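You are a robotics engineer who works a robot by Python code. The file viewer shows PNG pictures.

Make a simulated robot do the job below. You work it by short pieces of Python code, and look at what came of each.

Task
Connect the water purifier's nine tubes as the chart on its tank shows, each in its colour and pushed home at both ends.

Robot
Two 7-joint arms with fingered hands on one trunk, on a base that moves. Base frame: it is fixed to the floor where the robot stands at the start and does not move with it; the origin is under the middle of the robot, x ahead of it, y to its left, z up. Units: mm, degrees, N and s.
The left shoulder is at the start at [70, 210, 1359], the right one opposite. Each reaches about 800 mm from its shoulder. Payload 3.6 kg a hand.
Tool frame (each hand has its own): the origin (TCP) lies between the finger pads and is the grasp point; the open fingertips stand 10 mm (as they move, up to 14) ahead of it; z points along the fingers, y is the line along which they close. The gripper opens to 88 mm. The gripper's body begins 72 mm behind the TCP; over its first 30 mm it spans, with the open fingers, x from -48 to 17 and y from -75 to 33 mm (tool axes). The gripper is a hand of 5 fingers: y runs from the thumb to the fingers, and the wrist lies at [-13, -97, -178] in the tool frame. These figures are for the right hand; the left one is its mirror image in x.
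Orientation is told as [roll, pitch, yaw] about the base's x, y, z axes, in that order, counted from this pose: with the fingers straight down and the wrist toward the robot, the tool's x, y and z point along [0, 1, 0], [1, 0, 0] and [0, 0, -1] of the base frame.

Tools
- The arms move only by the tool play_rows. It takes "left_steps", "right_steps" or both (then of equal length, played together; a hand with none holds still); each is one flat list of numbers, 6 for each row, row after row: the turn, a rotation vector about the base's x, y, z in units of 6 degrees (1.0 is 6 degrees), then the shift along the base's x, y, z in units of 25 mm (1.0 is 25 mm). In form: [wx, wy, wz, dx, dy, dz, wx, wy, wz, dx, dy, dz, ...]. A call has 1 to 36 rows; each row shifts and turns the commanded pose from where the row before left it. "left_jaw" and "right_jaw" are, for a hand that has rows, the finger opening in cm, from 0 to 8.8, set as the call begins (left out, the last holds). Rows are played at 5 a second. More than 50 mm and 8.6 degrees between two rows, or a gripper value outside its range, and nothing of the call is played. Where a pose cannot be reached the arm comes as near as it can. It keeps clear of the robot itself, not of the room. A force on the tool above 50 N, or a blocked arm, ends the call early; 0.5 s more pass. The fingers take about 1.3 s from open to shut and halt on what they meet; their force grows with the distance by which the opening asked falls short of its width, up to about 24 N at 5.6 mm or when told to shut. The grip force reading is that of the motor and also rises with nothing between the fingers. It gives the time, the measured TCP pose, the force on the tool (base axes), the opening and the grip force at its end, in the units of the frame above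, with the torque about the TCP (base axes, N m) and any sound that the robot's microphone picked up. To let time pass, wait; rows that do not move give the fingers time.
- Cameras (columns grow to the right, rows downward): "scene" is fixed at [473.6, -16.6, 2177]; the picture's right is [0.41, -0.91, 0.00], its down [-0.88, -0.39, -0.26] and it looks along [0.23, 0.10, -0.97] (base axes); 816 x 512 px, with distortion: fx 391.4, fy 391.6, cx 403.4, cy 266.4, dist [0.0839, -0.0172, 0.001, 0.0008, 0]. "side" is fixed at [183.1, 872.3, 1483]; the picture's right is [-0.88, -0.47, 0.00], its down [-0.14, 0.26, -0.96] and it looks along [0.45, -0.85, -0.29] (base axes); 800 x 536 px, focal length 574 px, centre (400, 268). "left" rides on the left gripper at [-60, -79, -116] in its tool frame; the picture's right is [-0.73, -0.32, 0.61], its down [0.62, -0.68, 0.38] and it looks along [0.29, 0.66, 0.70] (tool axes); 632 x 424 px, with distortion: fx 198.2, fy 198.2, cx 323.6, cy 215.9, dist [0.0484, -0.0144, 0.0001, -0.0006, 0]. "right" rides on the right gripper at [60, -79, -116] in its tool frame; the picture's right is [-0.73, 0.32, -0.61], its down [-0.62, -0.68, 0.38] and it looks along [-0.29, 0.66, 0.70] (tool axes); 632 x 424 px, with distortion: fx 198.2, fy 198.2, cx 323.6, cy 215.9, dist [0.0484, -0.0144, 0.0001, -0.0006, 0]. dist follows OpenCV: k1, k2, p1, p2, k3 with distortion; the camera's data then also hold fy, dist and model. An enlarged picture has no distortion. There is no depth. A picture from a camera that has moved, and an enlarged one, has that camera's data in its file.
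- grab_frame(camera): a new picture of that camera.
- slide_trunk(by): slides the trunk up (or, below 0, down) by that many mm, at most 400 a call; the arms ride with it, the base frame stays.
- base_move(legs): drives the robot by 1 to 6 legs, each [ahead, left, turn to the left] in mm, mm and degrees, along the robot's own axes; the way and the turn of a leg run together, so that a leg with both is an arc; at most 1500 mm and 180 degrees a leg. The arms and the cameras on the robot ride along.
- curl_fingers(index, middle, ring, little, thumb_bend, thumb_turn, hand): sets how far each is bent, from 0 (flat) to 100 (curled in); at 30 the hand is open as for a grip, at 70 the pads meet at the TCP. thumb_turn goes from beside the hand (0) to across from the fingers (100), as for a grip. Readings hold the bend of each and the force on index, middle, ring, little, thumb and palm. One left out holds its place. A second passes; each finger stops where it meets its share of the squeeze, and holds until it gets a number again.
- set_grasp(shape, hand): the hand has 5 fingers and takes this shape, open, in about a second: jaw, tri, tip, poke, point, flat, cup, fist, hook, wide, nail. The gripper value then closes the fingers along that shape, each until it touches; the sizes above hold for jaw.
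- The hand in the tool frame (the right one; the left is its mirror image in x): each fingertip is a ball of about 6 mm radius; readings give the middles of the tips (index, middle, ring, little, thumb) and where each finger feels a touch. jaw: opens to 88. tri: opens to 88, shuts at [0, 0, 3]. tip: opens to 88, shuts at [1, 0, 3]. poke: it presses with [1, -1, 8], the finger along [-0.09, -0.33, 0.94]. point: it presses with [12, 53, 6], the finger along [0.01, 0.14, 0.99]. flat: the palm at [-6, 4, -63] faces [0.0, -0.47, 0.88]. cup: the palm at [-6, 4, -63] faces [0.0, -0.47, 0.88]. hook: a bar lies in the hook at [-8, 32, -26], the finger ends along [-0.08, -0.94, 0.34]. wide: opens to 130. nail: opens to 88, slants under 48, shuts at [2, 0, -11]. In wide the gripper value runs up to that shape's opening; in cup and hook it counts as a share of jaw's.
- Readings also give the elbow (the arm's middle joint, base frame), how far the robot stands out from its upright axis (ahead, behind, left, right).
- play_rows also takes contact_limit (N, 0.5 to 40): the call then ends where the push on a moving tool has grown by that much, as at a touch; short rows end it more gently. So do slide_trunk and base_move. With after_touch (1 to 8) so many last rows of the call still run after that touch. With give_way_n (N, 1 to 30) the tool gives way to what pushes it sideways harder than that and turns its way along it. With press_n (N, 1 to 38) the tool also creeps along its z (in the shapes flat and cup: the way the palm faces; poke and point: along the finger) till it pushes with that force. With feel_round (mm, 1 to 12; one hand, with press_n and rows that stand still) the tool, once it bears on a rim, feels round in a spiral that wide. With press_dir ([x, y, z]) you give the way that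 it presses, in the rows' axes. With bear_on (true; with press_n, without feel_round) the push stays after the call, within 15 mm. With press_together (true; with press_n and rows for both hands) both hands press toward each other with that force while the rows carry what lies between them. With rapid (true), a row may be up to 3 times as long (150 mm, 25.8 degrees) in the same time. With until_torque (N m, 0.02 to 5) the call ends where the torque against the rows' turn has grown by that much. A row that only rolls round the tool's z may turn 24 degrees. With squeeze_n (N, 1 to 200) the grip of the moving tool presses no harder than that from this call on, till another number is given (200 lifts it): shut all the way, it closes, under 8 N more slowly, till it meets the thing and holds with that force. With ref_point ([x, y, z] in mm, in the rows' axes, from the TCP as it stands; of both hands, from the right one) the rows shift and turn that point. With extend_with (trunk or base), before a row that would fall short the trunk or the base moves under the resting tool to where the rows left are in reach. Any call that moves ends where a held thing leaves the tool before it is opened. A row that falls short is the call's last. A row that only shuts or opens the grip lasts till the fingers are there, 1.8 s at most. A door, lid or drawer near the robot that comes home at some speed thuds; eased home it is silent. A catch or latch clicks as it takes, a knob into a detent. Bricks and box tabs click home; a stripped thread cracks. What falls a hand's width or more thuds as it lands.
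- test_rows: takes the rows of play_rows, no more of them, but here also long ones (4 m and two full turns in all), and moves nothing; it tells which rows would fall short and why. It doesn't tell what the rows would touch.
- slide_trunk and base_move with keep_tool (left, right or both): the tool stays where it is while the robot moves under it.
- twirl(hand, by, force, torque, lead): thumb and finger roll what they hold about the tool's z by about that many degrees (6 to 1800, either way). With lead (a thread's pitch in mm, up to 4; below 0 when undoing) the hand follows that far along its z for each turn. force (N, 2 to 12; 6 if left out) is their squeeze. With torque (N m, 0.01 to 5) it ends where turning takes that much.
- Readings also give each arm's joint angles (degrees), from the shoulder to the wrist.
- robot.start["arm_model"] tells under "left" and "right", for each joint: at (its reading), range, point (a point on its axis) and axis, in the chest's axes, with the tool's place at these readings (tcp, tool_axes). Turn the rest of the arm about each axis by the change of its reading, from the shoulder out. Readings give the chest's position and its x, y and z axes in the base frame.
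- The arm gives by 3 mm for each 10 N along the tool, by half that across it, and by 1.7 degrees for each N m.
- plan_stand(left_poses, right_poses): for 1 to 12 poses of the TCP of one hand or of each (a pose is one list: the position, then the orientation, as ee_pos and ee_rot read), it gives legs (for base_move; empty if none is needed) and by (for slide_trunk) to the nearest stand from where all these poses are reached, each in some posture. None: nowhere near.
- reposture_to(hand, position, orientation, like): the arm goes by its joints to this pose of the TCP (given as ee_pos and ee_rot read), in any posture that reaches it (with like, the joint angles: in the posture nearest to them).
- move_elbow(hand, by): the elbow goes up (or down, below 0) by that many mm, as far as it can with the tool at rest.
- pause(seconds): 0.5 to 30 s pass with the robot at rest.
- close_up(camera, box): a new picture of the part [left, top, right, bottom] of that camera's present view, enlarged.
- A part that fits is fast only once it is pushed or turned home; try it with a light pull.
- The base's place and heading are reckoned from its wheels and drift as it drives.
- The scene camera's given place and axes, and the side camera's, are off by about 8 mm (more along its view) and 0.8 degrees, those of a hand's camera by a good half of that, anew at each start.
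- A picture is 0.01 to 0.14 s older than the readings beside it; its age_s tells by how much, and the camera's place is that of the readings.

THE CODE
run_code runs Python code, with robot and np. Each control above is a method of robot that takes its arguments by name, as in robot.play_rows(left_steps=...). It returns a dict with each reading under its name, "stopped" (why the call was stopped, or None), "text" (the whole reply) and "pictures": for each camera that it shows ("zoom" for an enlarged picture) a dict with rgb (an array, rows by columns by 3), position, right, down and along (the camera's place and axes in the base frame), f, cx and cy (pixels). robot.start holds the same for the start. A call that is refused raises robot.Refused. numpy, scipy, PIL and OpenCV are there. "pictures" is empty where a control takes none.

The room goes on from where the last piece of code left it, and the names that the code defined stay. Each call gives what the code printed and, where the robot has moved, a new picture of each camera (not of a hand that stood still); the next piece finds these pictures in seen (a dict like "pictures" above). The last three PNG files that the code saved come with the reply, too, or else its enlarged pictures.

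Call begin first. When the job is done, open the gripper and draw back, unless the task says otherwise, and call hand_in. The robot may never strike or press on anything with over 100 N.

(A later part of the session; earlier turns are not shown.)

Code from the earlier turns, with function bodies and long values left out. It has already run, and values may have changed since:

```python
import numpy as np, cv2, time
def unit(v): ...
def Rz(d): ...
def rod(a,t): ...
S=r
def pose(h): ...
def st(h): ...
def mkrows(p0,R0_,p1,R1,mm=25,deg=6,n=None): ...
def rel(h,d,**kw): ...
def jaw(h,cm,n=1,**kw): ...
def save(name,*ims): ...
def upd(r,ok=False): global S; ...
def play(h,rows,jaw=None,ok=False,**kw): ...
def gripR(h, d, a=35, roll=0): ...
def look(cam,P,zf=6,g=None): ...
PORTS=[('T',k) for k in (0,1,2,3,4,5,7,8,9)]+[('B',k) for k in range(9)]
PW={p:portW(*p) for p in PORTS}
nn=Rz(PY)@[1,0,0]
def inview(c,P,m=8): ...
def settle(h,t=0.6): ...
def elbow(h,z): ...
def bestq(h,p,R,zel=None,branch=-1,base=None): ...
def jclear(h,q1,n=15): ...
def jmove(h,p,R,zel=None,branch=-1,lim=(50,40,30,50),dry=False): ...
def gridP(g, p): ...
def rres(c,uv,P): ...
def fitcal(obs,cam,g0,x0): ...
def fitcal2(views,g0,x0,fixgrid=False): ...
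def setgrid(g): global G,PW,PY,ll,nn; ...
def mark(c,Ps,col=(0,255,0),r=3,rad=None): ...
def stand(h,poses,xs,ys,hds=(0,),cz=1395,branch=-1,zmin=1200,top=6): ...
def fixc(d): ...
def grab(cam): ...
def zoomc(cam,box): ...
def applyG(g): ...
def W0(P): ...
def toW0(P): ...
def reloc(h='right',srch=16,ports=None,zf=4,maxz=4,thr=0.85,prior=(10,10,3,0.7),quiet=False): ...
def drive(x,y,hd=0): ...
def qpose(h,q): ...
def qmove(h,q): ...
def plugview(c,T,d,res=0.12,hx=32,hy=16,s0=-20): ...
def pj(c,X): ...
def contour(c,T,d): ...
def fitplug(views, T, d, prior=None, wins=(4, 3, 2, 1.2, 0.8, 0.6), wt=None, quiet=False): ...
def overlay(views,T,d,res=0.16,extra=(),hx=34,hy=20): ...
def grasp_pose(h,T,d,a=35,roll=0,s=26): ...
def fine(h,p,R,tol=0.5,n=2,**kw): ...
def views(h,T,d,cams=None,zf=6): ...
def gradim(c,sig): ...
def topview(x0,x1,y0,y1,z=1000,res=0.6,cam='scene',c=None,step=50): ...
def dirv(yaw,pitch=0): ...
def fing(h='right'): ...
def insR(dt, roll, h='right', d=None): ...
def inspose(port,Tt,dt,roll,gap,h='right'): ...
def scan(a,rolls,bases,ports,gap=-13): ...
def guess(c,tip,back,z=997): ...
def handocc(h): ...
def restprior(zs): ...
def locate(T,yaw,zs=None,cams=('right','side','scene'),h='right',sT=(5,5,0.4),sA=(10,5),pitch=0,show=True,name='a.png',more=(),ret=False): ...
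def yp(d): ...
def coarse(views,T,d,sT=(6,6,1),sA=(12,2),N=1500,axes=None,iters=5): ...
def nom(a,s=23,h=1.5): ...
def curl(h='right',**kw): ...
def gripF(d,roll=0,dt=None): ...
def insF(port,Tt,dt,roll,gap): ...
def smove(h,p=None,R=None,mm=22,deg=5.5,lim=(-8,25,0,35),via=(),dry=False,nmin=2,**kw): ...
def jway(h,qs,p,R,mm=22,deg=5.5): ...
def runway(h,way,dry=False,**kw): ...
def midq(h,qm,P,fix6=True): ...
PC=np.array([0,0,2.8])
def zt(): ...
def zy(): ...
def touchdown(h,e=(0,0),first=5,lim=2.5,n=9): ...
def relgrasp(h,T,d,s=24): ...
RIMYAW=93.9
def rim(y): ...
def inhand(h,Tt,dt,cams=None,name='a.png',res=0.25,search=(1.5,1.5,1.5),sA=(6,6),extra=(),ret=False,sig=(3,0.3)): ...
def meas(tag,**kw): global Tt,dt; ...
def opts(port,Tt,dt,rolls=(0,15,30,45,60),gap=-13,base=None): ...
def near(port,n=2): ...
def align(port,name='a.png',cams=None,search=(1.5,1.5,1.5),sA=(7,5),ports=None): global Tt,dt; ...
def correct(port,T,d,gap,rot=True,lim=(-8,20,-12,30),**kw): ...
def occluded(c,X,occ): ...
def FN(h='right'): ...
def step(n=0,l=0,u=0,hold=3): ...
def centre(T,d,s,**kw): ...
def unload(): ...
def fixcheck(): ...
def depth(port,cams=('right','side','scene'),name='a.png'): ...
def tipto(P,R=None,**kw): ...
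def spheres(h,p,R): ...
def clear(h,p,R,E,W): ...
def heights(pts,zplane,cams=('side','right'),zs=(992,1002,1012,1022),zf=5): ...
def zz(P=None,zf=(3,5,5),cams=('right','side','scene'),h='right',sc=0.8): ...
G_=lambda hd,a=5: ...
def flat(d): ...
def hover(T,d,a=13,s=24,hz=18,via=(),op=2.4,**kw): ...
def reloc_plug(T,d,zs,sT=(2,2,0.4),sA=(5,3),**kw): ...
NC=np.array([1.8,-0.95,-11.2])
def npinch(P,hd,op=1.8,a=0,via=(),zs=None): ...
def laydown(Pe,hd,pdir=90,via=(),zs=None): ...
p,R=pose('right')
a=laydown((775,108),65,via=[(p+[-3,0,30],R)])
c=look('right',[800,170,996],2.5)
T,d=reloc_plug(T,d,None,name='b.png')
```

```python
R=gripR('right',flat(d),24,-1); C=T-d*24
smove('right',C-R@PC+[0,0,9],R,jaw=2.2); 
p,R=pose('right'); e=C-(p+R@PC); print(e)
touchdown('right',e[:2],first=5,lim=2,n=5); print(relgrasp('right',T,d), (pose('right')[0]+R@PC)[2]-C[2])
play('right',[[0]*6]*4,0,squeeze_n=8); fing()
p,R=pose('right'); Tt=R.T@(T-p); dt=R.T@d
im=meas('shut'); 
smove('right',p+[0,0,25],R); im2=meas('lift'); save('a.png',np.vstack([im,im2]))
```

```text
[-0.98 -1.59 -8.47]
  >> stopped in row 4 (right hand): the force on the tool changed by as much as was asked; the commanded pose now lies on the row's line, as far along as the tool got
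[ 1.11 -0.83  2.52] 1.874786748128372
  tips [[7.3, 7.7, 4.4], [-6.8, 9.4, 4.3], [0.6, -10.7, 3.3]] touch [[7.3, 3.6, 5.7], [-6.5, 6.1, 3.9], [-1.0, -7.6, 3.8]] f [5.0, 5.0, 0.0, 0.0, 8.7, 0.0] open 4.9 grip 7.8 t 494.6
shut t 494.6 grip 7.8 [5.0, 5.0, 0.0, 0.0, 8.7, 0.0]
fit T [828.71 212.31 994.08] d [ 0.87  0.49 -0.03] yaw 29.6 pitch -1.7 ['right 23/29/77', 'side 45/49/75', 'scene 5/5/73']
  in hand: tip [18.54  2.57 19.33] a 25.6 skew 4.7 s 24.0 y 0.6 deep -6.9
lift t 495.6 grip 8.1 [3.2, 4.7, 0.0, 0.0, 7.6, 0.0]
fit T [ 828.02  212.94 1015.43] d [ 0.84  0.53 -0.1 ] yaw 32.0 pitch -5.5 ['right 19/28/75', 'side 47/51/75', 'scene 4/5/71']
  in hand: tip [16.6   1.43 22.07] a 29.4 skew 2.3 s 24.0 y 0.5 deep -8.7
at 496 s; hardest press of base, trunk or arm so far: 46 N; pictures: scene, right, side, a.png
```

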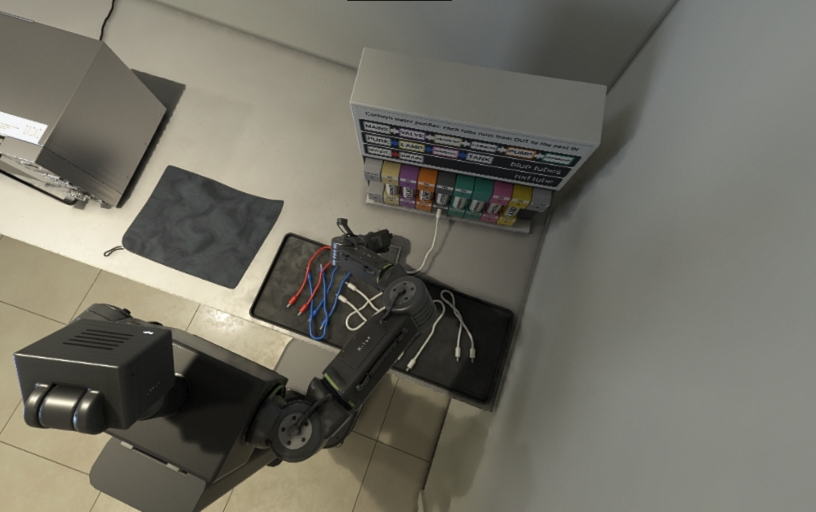

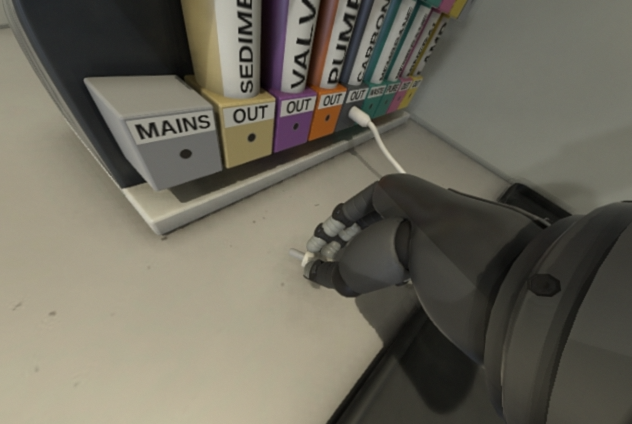

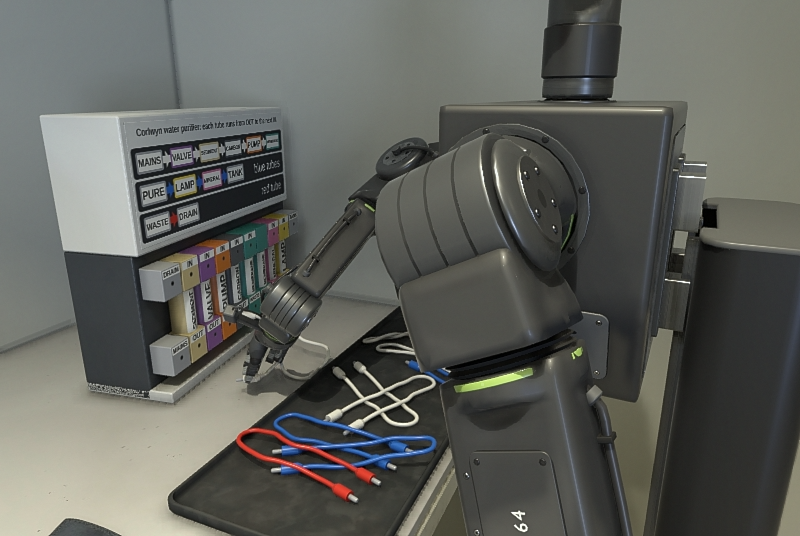

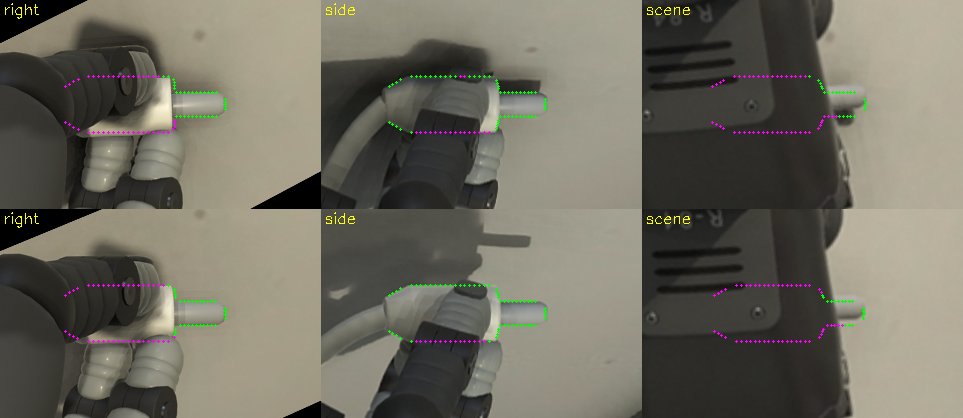

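```python
p,R=pose('right'); T=p+R@Tt; d=R@dt
rel('right',[0,0,-21],mm=10); jaw('right',2.4,3)
p,R=pose('right'); smove('right',p+[0,0,3],gripR('right',flat(d),11,-2))
T,d=locate(T-[0,0,21],32,None,pitch=-5,sT=(3,3,1),sA=(8,8)); print(relgrasp('right',T,d)); st('right')
save('c.png',*zz(T-d*24,zf=(2.5,6,6)))
```

```text
fit T [825.56 213.85 994.62] d [0.85 0.53 0.01] yaw 32.0 pitch 0.6 ['right 37/38/77', 'side 45/51/75', 'scene 0/0/73']
[-4.03 -1.68 11.48]
right t 500.1 p [806.8, 200.8, 1009.2] rot [11.2, -2.2, -58.1] F [0.2, 0.5, 0.4] M [0.02, 0.0, -0.01] open 22.0 grip 0.0 
   q [82.8, 14.0, -122.2, 81.9, 49.9, -78.4, 147.7] elbow [602.6, 47.5, 1342.6]
at 500 s; hardest press of base, trunk or arm so far: 46 N; pictures: scene, right, side, a.png, c.png
```

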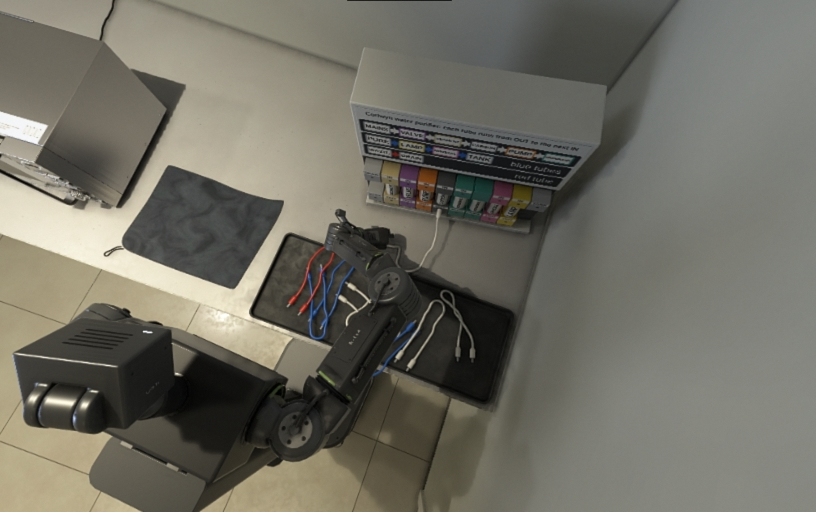

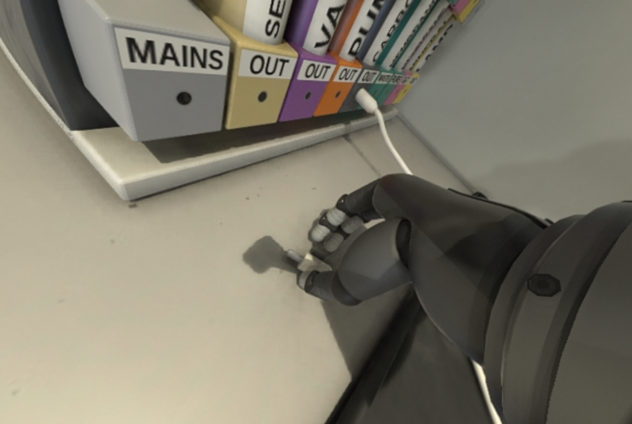

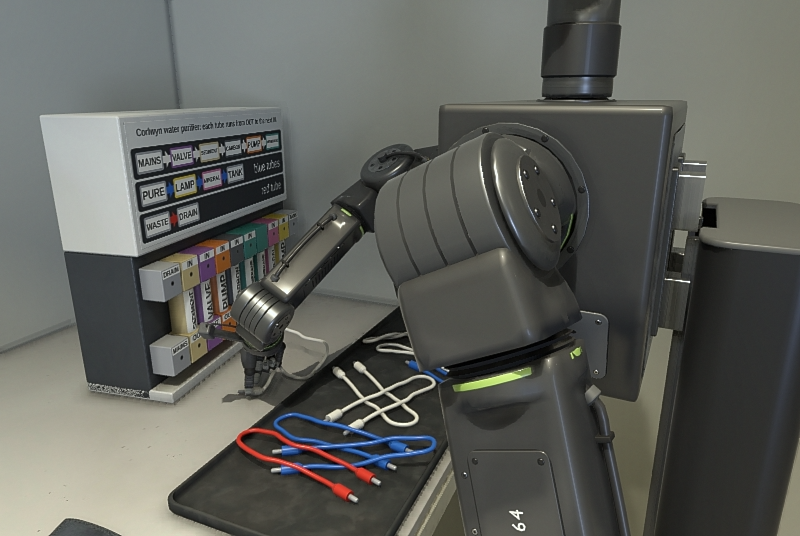

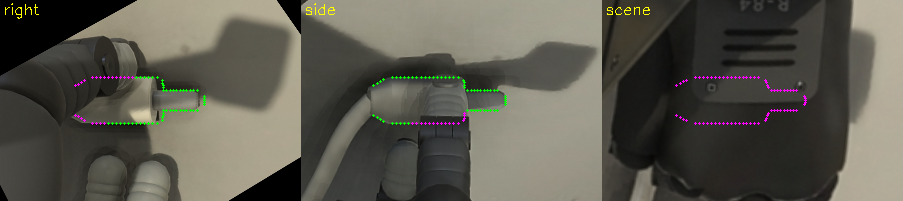

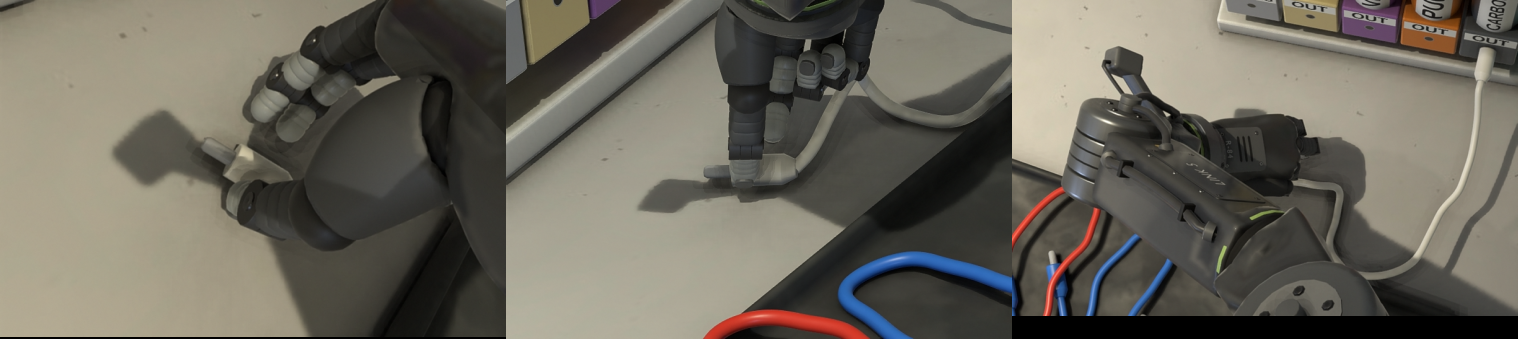

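```python
reloc(ports=[('B',0),('B',1),('B',2),('B',3)],srch=8,zf=4,maxz=3,prior=(4,4,4,0.15))
T,d=reloc_plug(T,d,None,sT=(3,3,2)); print(relgrasp('right',T,d), zt())
```

```text
reloc 4 holes, change [-1.42 -0.82  0.83  0.07] rms 0.04 G [ 902.68  253.52 1059.14   12.31]
fit T [823.56 213.61 996.07] d [0.85 0.53 0.01] yaw 31.9 pitch 0.7 ['right 51/51/77', 'side 40/47/75', 'scene 0/0/73']
[-5.53 -2.51  9.71] 988.7437352466908
at 500 s; hardest press of base, trunk or arm so far: 46 N; pictures: a.png
```

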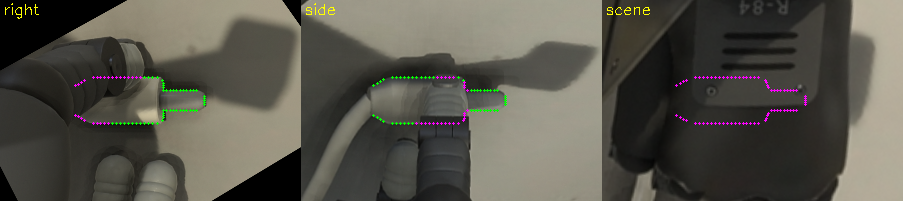

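```python
def shut(T,d,s=24,first=5):
    global Tt,dt
    p,R=pose('right'); C=T-d*s; e=C-(p+R@PC)
    touchdown('right',e[:2],first=first,lim=2.5); p,R=pose('right'); print('  rel at touch',relgrasp('right',T,d,s),'PCz-Cz %.1f'%((p+R@PC)[2]-C[2]))
    play('right',[[0]*6]*4,0,squeeze_n=7,press_n=3,press_dir=[0,0,-1]); fing()
    p,R=pose('right'); Tt=R.T@(T-p); dt=R.T@d
shut(T,d,first=3); im=meas('shut'); save('a.png',im); st('right')
```

```text
>> stopped in row 7 (right hand): the force on the tool changed by as much as was asked; the commanded pose now lies on the row's line, as far along as the tool got
  rel at touch [-1.25  0.72  2.93] PCz-Cz 3.1
  tips [[6.8, 9.3, 3.8], [-8.2, 10.0, 3.0], [0.6, -11.8, 2.0]] touch [[7.3, 4.4, 4.6], [-8.6, 5.9, 4.3], [-0.1, -8.1, 2.7]] f [4.2, 4.2, 0.1, 0.0, 6.8, 0.0] open 8.6 grip 8.1 t 504.4
shut t 504.4 grip 8.1 [4.2, 4.2, 0.1, 0.0, 6.8, 0.0]
fit T [821.23 215.06 997.85] d [0.84 0.55 0.03] yaw 33.1 pitch 1.9 ['right 32/40/77', 'side 31/35/75', 'scene 0/0/73']
  in hand: tip [22.07 -2.36  6.93] a 9.1 skew -1.1 s 22.5 y -1.9 deep -0.6
right t 504.4 p [802.9, 201.0, 1000.5] rot [11.1, -2.4, -58.1] F [0.4, 0.4, 2.0] M [0.01, -0.02, -0.02] open 8.6 grip 8.1 
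   q [81.5, 14.0, -122.2, 81.5, 48.7, -78.2, 148.2] elbow [600.1, 48.1, 1339.3]
at 504 s; hardest press of base, trunk or arm so far: 46 N; pictures: scene, right, side, a.png
```

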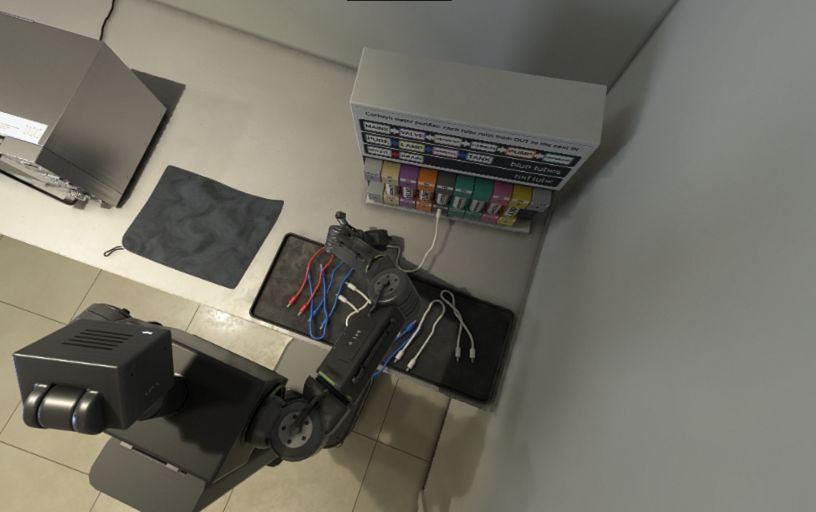

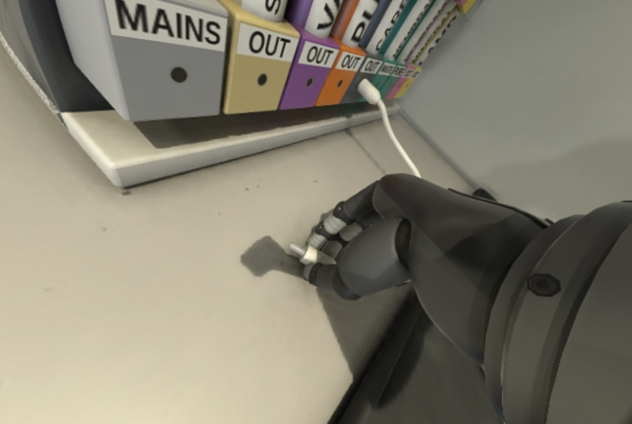

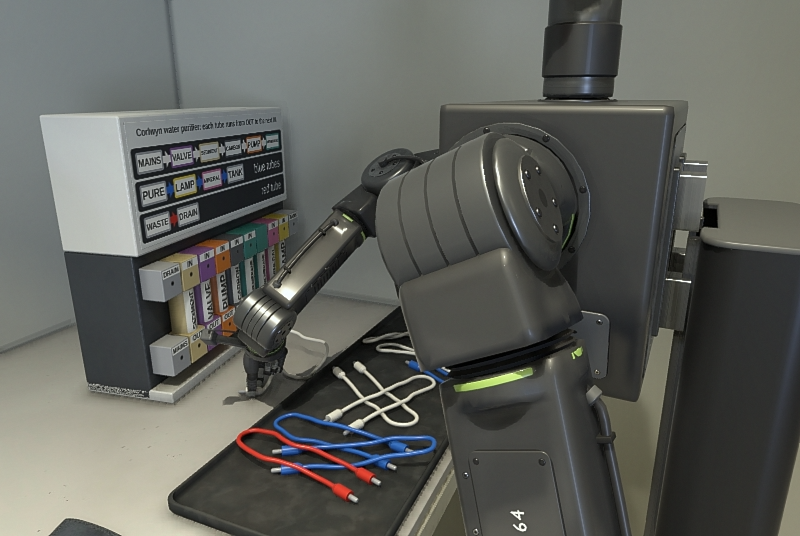

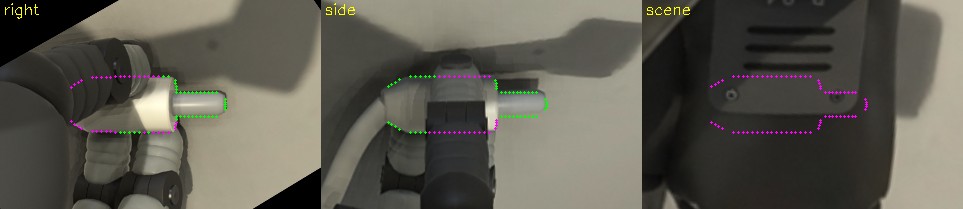

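```python
def torim(y=190,gap=5,via=(),lift=28):
    global Tt,dt
    dr=dirv(RIMYAW); R=insR(dt,0,d=dr); Cl=Tt-dt*24; p=rim(y)+[0,0,7+gap]-R@Cl; p0,R0_=pose('right')
    smove('right',p,R,via=[(p0+[0,0,lift],R0_)]+list(via)+[(p+[0,0,12],R)])
    im=meas('rim'); p,R=pose('right'); C=p+R@(Tt-dt*24); print('  centre-rim',C-rim(C[1]),'yaw,pitch',yp(R@dt)); return im
def reseat(da=38,dz=-2.5):
    global Tt,dt
    dr=dirv(RIMYAW); p,R=pose('right'); C=p+R@(Tt-dt*24); e=rim(C[1])-C
    touchdown('right',[e[0],0],first=max(0.5,-e[2]-7-3),lim=2,n=7); p,R=pose('right'); C=p+R@(Tt-dt*24); print('  on rim',C-rim(C[1]),S['right_wrist_force'])
    T0=p+R@Tt; d0=R@dt; Rn=rod(unit(np.cross(dr,[0,0,1.])),np.radians(da))@R; pn=C+[0,0,dz]-Rn@PC
    play('right',mkrows(p,R,pn,Rn,n=8),0,squeeze_n=4); print('  F',S['right_wrist_force']); play('right',[[0]*6]*2,0,squeeze_n=8); fing()
    p,R=pose('right'); Tt=R.T@(T0-p); dt=R.T@d0; im=meas('reseat'); return im
im=torim(190); save('a.png',im); save('c.png',*zz(zf=(2.5,6,6)))
```

```text
rim t 507.9 grip 7.2 [3.2, 3.0, 0.0, 0.0, 5.9, 0.1]
fit T [ 724.83  211.84 1014.08] d [-0.03  0.99 -0.1 ] yaw 91.5 pitch -5.8 ['right 20/22/77', 'side 40/46/77', 'scene 0/0/73']
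  in hand: tip [19.26  0.45 12.12] a 14.9 skew 1.3 s 21.0 y -0.0 deep -4.0
  centre-rim [-0.03  0.    9.68] yaw,pitch (91.4805002203668, -5.83385514956419)
at 508 s; hardest press of base, trunk or arm so far: 46 N; pictures: scene, right, side, a.png, c.png
```

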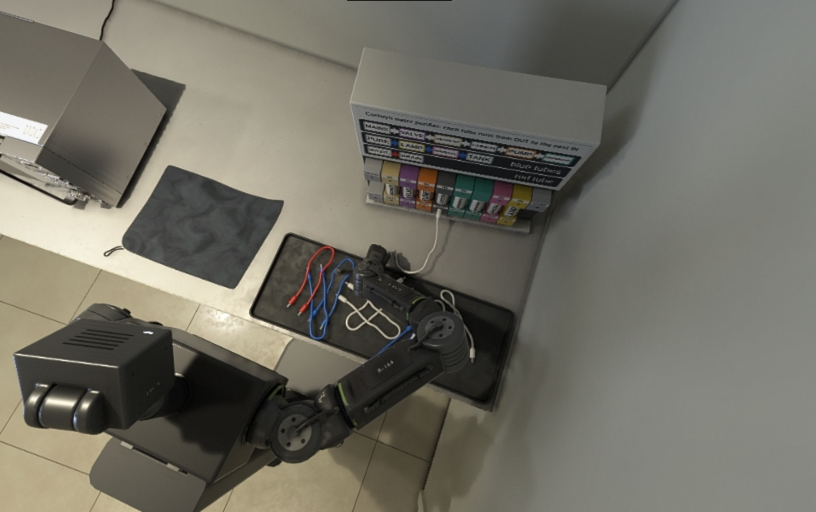

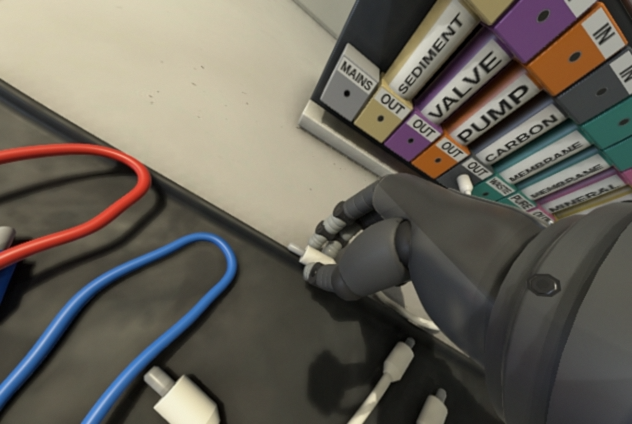

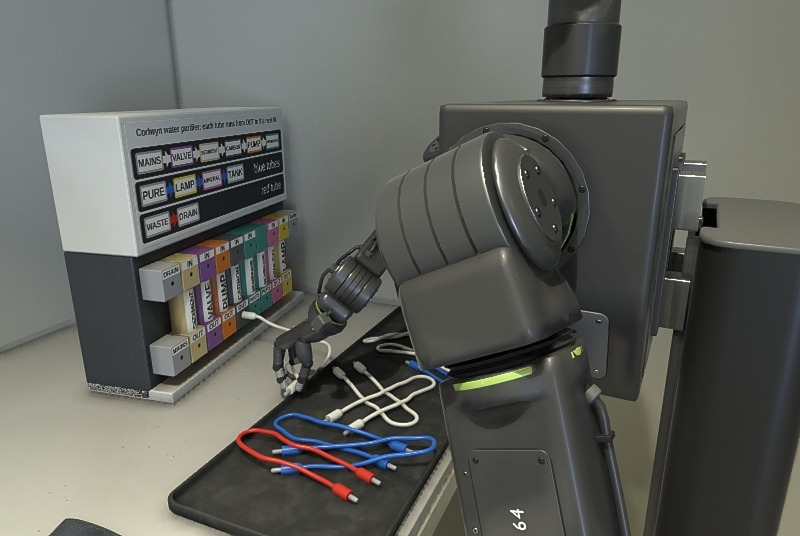

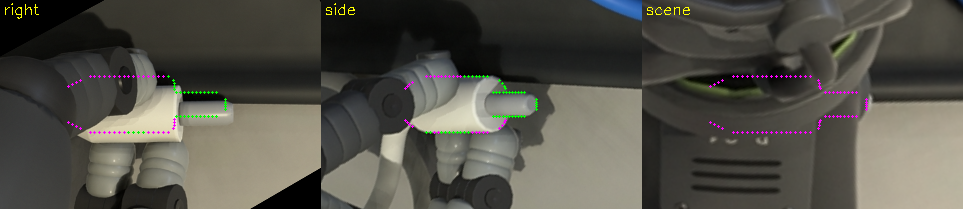

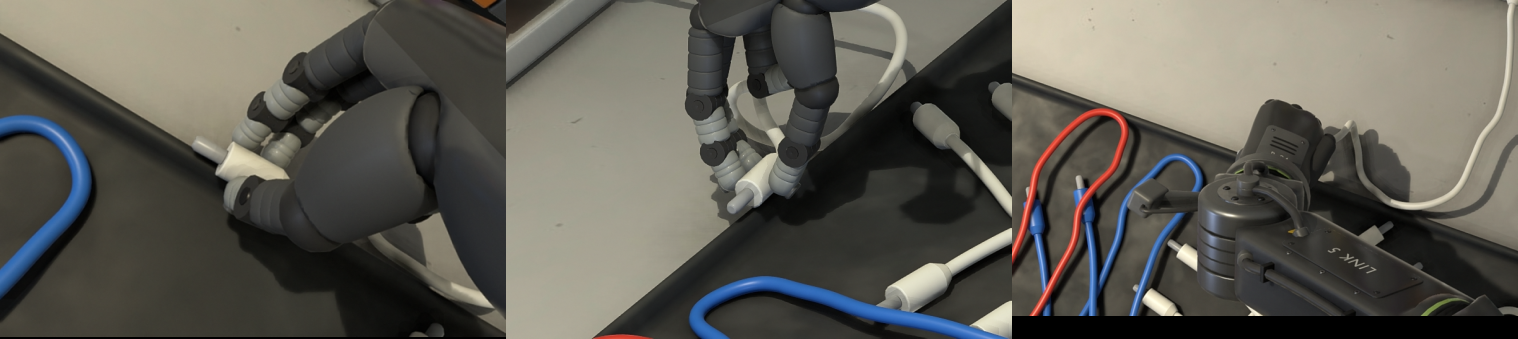

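```python
USED={('B',4)}
def rl(n=4,**kw):
    g=grab('right'); p,R=pose('right'); oc=handocc('right')
    ps=[q for q in PORTS if q not in USED and inview(g,PW[q],12) and not occluded(g,PW[q][None],oc)[0]]
    ps.sort(key=lambda q: np.linalg.norm(PW[q]-g['position'])/max(0.2,unit(PW[q]-g['position'])@nn))
    if len(ps)<2: print('  rl: no ports in view'); return
    return reloc(ports=ps[:n],srch=kw.pop('srch',7),zf=4,maxz=3,prior=(4,4,4,0.1),**kw)
def meas(tag,reg=True,search=(1.5,1.5,1.5),sA=(7,4),**kw):
    global Tt,dt
    if reg: rl()
    print(tag,'t',S['time'],'grip',S['right_grasp_force'],S['right_finger forces']); Tt,dt,im=inhand('right',Tt,dt,search=search,sA=sA,ret=True,name=None,**kw); return im
Tt,dt=np.array([22.07,-1,6.93]),unit([0.98,0,0.17])
im=meas('rim'); save('a.png',im); p,R=pose('right'); C=p+R@(Tt-dt*24); print('  centre-rim',C-rim(C[1]),'yaw,pitch',yp(R@dt))
```

```text
rl: no ports in view
rim t 507.9 grip 7.2 [3.2, 3.0, 0.0, 0.0, 5.9, 0.1]
fit T [ 723.59  213.04 1014.74] d [-0.03  0.99 -0.12] yaw 91.5 pitch -6.7 ['right 13/14/77', 'side 42/44/77', 'scene 0/0/73']
  in hand: tip [20.62 -0.72 11.67] a 15.8 skew 1.3 s 22.2 y -1.2 deep -2.9
  centre-rim [-1.16  0.   10.68] yaw,pitch (91.53541057128723, -6.666916720537682)
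at 508 s; hardest press of base, trunk or arm so far: 46 N; pictures: a.png
```

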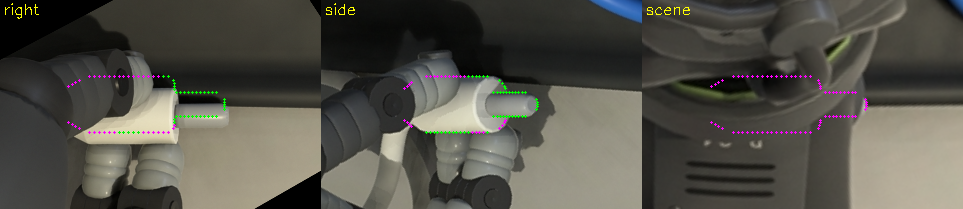

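```python
def rl(n=4,**kw):
    g=grab('right'); p,R=pose('right'); oc=handocc('right')
    ps=[q for q in PORTS if q not in USED and inview(g,PW[q],12) and not occluded(g,(PW[q]-nn*3)[None],oc)[0]]
    ps.sort(key=lambda q: np.linalg.norm(PW[q]-g['position'])/max(0.2,unit(PW[q]-g['position'])@nn))
    if len(ps)<2: print('  rl: no ports in view'); return
    return reloc(ports=ps[:n],srch=kw.pop('srch',7),zf=4,maxz=3,prior=(4,4,4,0.1),**kw)
Tt,dt=np.array([22.07,-1,6.93]),unit([0.98,0,0.17])
im=meas('rim'); save('a.png',im); p,R=pose('right'); C=p+R@(Tt-dt*24); print('  centre-rim',C-rim(C[1]),'yaw,pitch',yp(R@dt))
```

```text
reloc 4 holes, change [1.48 1.17 2.26 0.02] rms 0.04 G [ 904.16  254.69 1061.4    12.33]
rim t 507.9 grip 7.2 [3.2, 3.0, 0.0, 0.0, 5.9, 0.1]
fit T [ 725.19  214.14 1017.28] d [-0.07  1.   -0.06] yaw 94.0 pitch -3.4 ['right 37/37/77', 'side 36/42/69', 'scene 2/2/73']
  in hand: tip [22.02  0.93  9.32] a 12.5 skew -1.2 s 22.9 y 1.4 deep -1.6
  centre-rim [1.54 0.   9.61] yaw,pitch (93.98704550279493, -3.42150481583419)
at 508 s; hardest press of base, trunk or arm so far: 46 N; pictures: a.png
```

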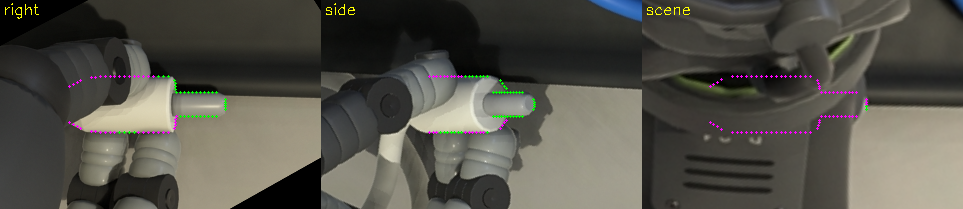

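```python
GREF=np.array([903.0,254.2,1059.5,12.3])
def fromref(P): return G[:3]+Rz(G[3]-GREF[3])@(np.array(P,float)-GREF[:3])
def toref(P): return GREF[:3]+Rz(GREF[3]-G[3])@(np.array(P,float)-G[:3])
def rim(y):
    yr=toref([725,y,1000])[1]; return fromref([716.5+0.068*(320-yr),yr,GREF[2]-52.3])
im=reseat(); save('a.png',im); save('c.png',*zz(zf=(2.5,6,6)))
```

```text
>> stopped in row 5 (right hand): the force on the tool changed by as much as was asked; the commanded pose now lies on the row's line, as far along as the tool got
  on rim [ 1.35 -0.    6.71] [-0.6, 0.0, 1.1]
  F [0.9, 0.6, 3.3]
  tips [[7.6, 8.7, 4.1], [-6.4, 8.4, 3.4], [0.8, -12.1, 3.6]] touch [[6.6, 5.9, 4.4], [-5.5, 5.6, 2.1], [0.4, -7.6, 3.2]] f [5.3, 3.0, 0.0, 0.0, 8.1, 0.0] open 6.8 grip 7.9 t 512.3
reloc 4 holes, change [-1.64 -1.05 -2.26  0.04] rms 0.04 G [ 902.52  253.64 1059.14   12.37]
reseat t 512.3 grip 7.9 [5.3, 3.0, 0.0, 0.0, 8.1, 0.0]
fit T [ 723.91  212.84 1014.51] d [-0.07  1.    0.02] yaw 94.0 pitch 1.0 ['right 35/35/73', 'side 39/49/69', 'scene 28/30/75']
  in hand: tip [14.47 -1.32 19.11] a 46.2 skew -0.8 s 21.8 y -1.0 deep -0.9
at 512 s; hardest press of base, trunk or arm so far: 46 N; pictures: scene, right, side, a.png, c.png
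```

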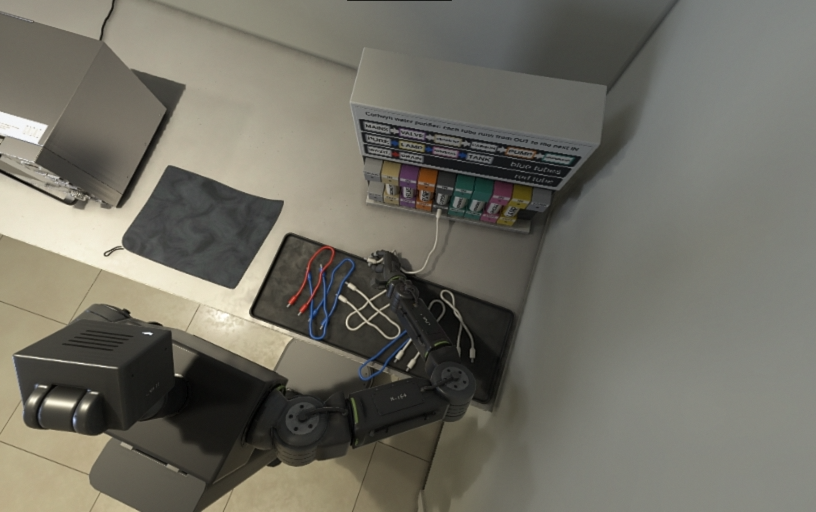

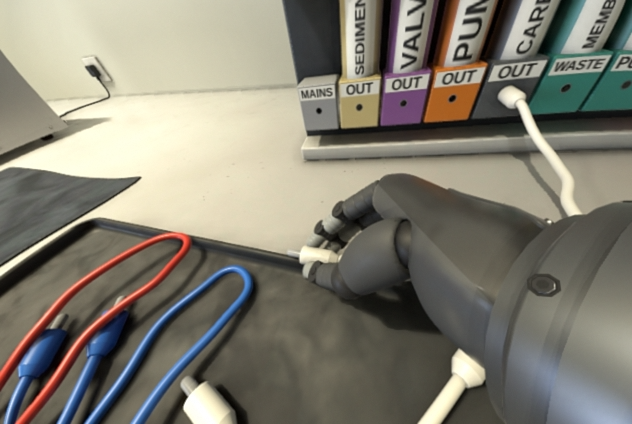

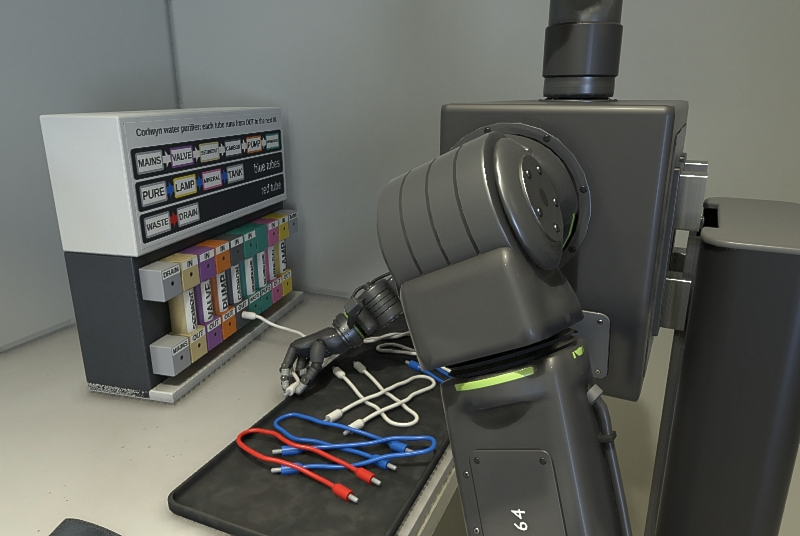

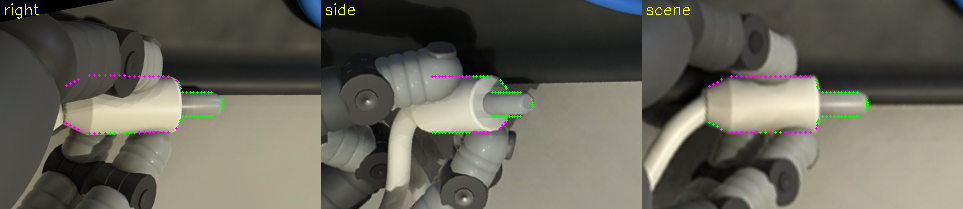

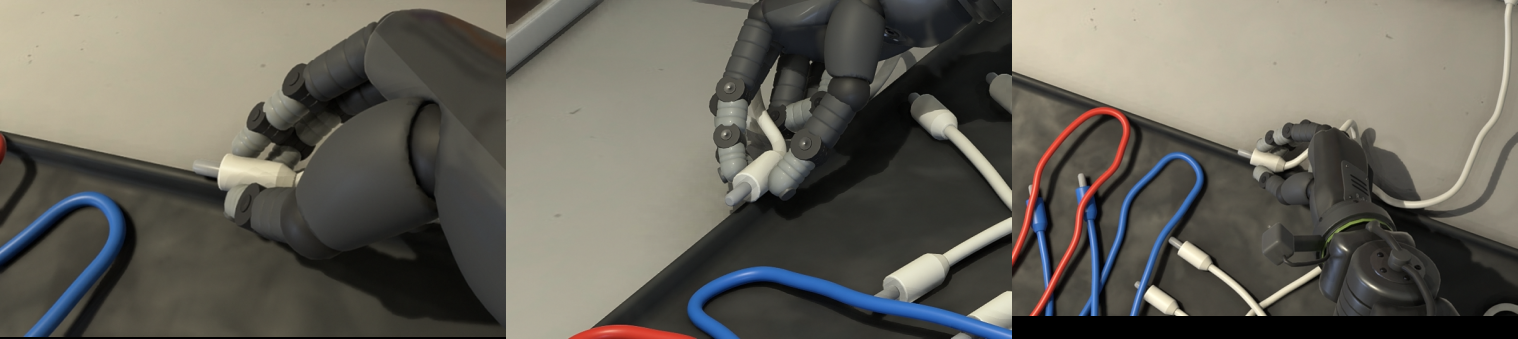

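```python
p,R=pose('right'); root=PW['B',4]-nn*28; u=dirv(115); R1=insR(dt,0,d=u); Rt=Tt-dt*41
smove('right',root+u*310-R1@Rt,R1,via=[(p+[0,0,35],R)]); a=zz([830,220,1050],zf=(1.2,3,3))
play('right',[[0,0,0,*(u*8/25)]]*10,contact_limit=1.8,ok=True); p,R=pose('right'); print(np.linalg.norm(p+R@Rt-root)); st('right')
b=zz([830,220,1050],zf=(1.2,3,3)); im=meas('taut'); save('a.png',*a); save('b.png',*b); save('c.png',im)
opts(('T',3),Tt,dt,rolls=(0,15,30,45))
```

```text
>> stopped in row 9 (right hand): the force on the tool changed by as much as was asked; the commanded pose now lies on the row's line, as far along as the tool got
367.11015185848527
right t 518.7 p [756.8, 401.1, 1060.3] rot [46.4, 0.1, 23.9] F [0.6, -2.2, 0.4] M [0.03, 0.02, -0.07] open 6.3 grip 8.2 
   q [81.2, 17.8, -120.6, 80.4, 12.0, 1.7, 133.4] elbow [598.7, 27.2, 1339.8]
  rl: no ports in view
taut t 518.7 grip 8.2 [4.6, 3.3, 0.0, 0.1, 7.8, 0.0]
fit T [ 744.37  423.58 1055.99] d [-0.41  0.91 -0.11] yaw 114.2 pitch -6.4 ['right 12/15/71', 'side 43/48/69', 'scene 36/39/73']
  in hand: tip [14.52 -2.25 21.51] a 52.8 skew -0.3 s 23.7 y -2.1 deep 0.2
0 [([35, 2, -14, 88, -31, -75, 106], [502, 97, 1162], 6), ([106, 23, -136, 88, -140, 68, 7], [589, -5, 1457], 11)]
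15 [([78, 38, -88, 89, 29, -74, 164], [557, -68, 1344], 7), ([103, 32, -126, 89, -136, 61, 4], [574, -42, 1443], 20)]
30 [([70, 41, -74, 88, 37, -69, 160], [543, -80, 1320], 12), ([98, 39, -116, 88, -130, 53, -1], [559, -73, 1421], 28)]
45 [([62, 41, -60, 85, 46, -65, 155], [530, -84, 1296], 16), ([94, 43, -109, 85, -118, 45, -8], [546, -91, 1406], 36)]
at 519 s; hardest press of base, trunk or arm so far: 46 N; pictures: scene, right, side, a.png, b.png, c.png
```

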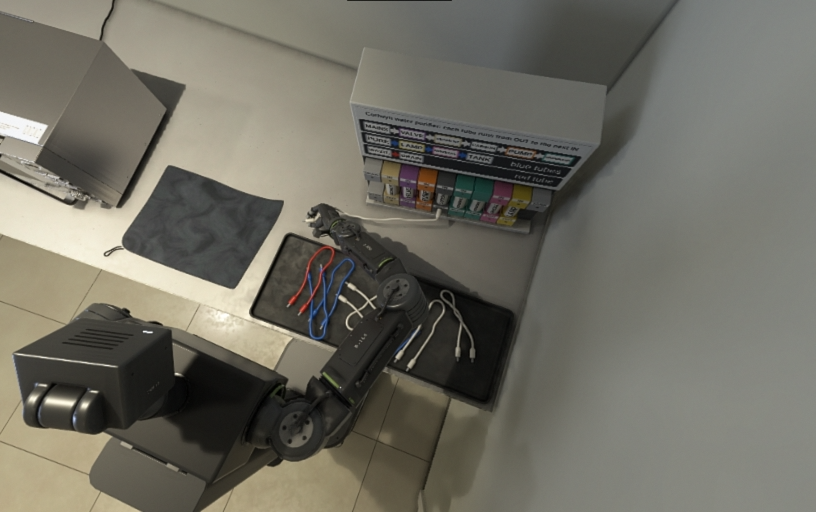

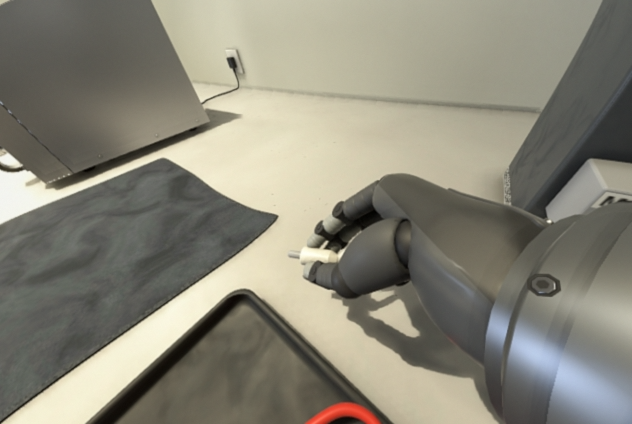

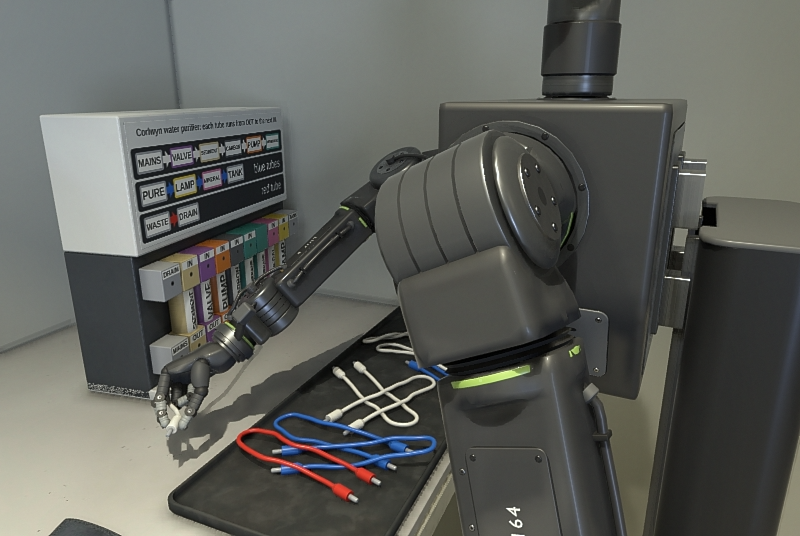

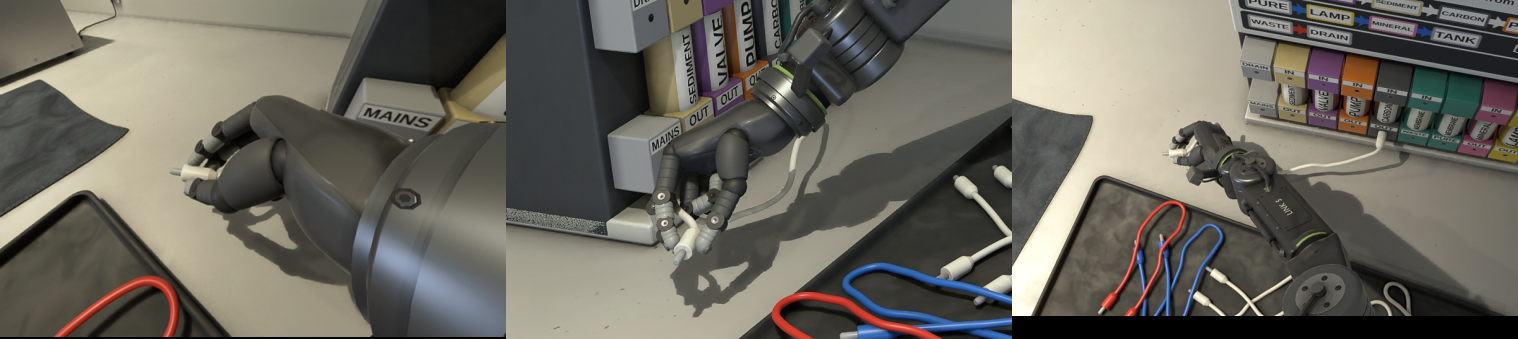

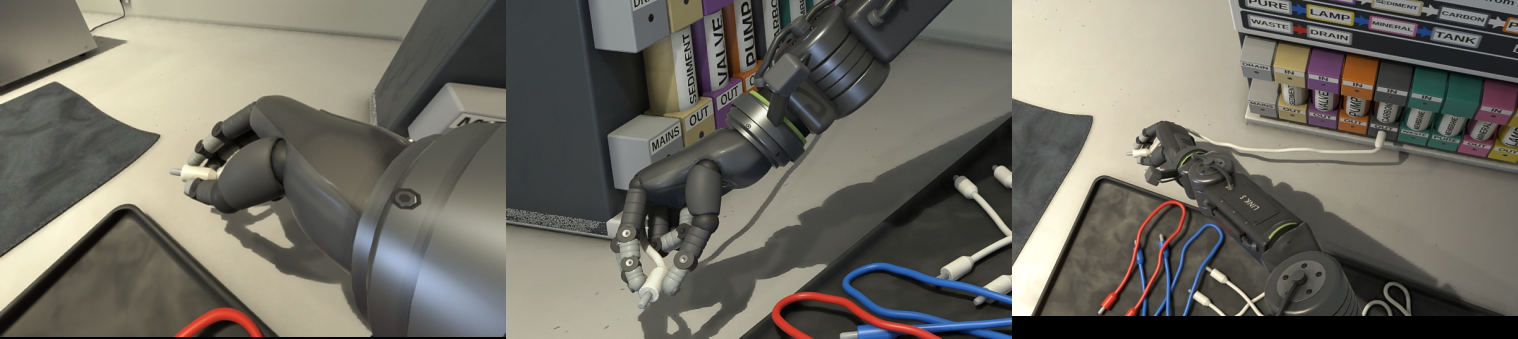

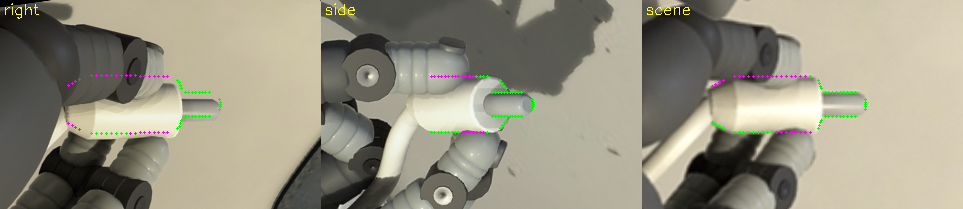

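```python
port=('T',3); p,R=pose('right')
p1,R1=inspose(port,Tt,dt,35,40); Rm=insR(dt,15,d=dirv(65))
via=[(p+[5,-60,15],insR(dt,3,d=dirv(100))),((790,220,1140),Rm)]
smove('right',p1,R1,via=via,dry=True)
smove('right',p1,R1,via=via); st('right')
T,d=align(port,sA=(10,5),search=(2,2,2))
```

```text
rows 22 clear [ 58.1  101.67  51.11 110.99] margin 1 [ 77.35  51.29 -86.45 101.73  42.64 -65.07 171.  ] [ 513.15 -122.72 1352.71] every row is in reach
right t 523.5 p [870.3, 91.5, 1187.6] rot [52.3, 34.7, -77.5] F [0.5, 0.2, 0.6] M [0.03, 0.03, 0.02] open 6.3 grip 7.6 
   q [72.6, 51.0, -80.5, 101.9, 41.1, -67.0, 168.2] elbow [509.8, -120.5, 1341.4]
reloc 2 holes, change [ 0.45  0.4  -0.6  -0.01] rms 0.03 G [ 902.98  254.04 1058.54   12.36]
fit T [ 896.78   99.2  1184.09] d [ 0.96  0.27 -0.05] yaw 15.9 pitch -2.9 ['right 34/35/71', 'side 41/44/71', 'scene 25/30/71']
  in hand: tip [13.74  0.52 24.16] a 56.6 skew -1.2 s 25.4 y 1.0 deep -0.3
  tip vs hole: gap 39.2 left 0.08 up -4.44 | nose left 3.6 up -2.9 deg
at 524 s; hardest press of base, trunk or arm so far: 46 N; pictures: scene, right, side, a.png
```

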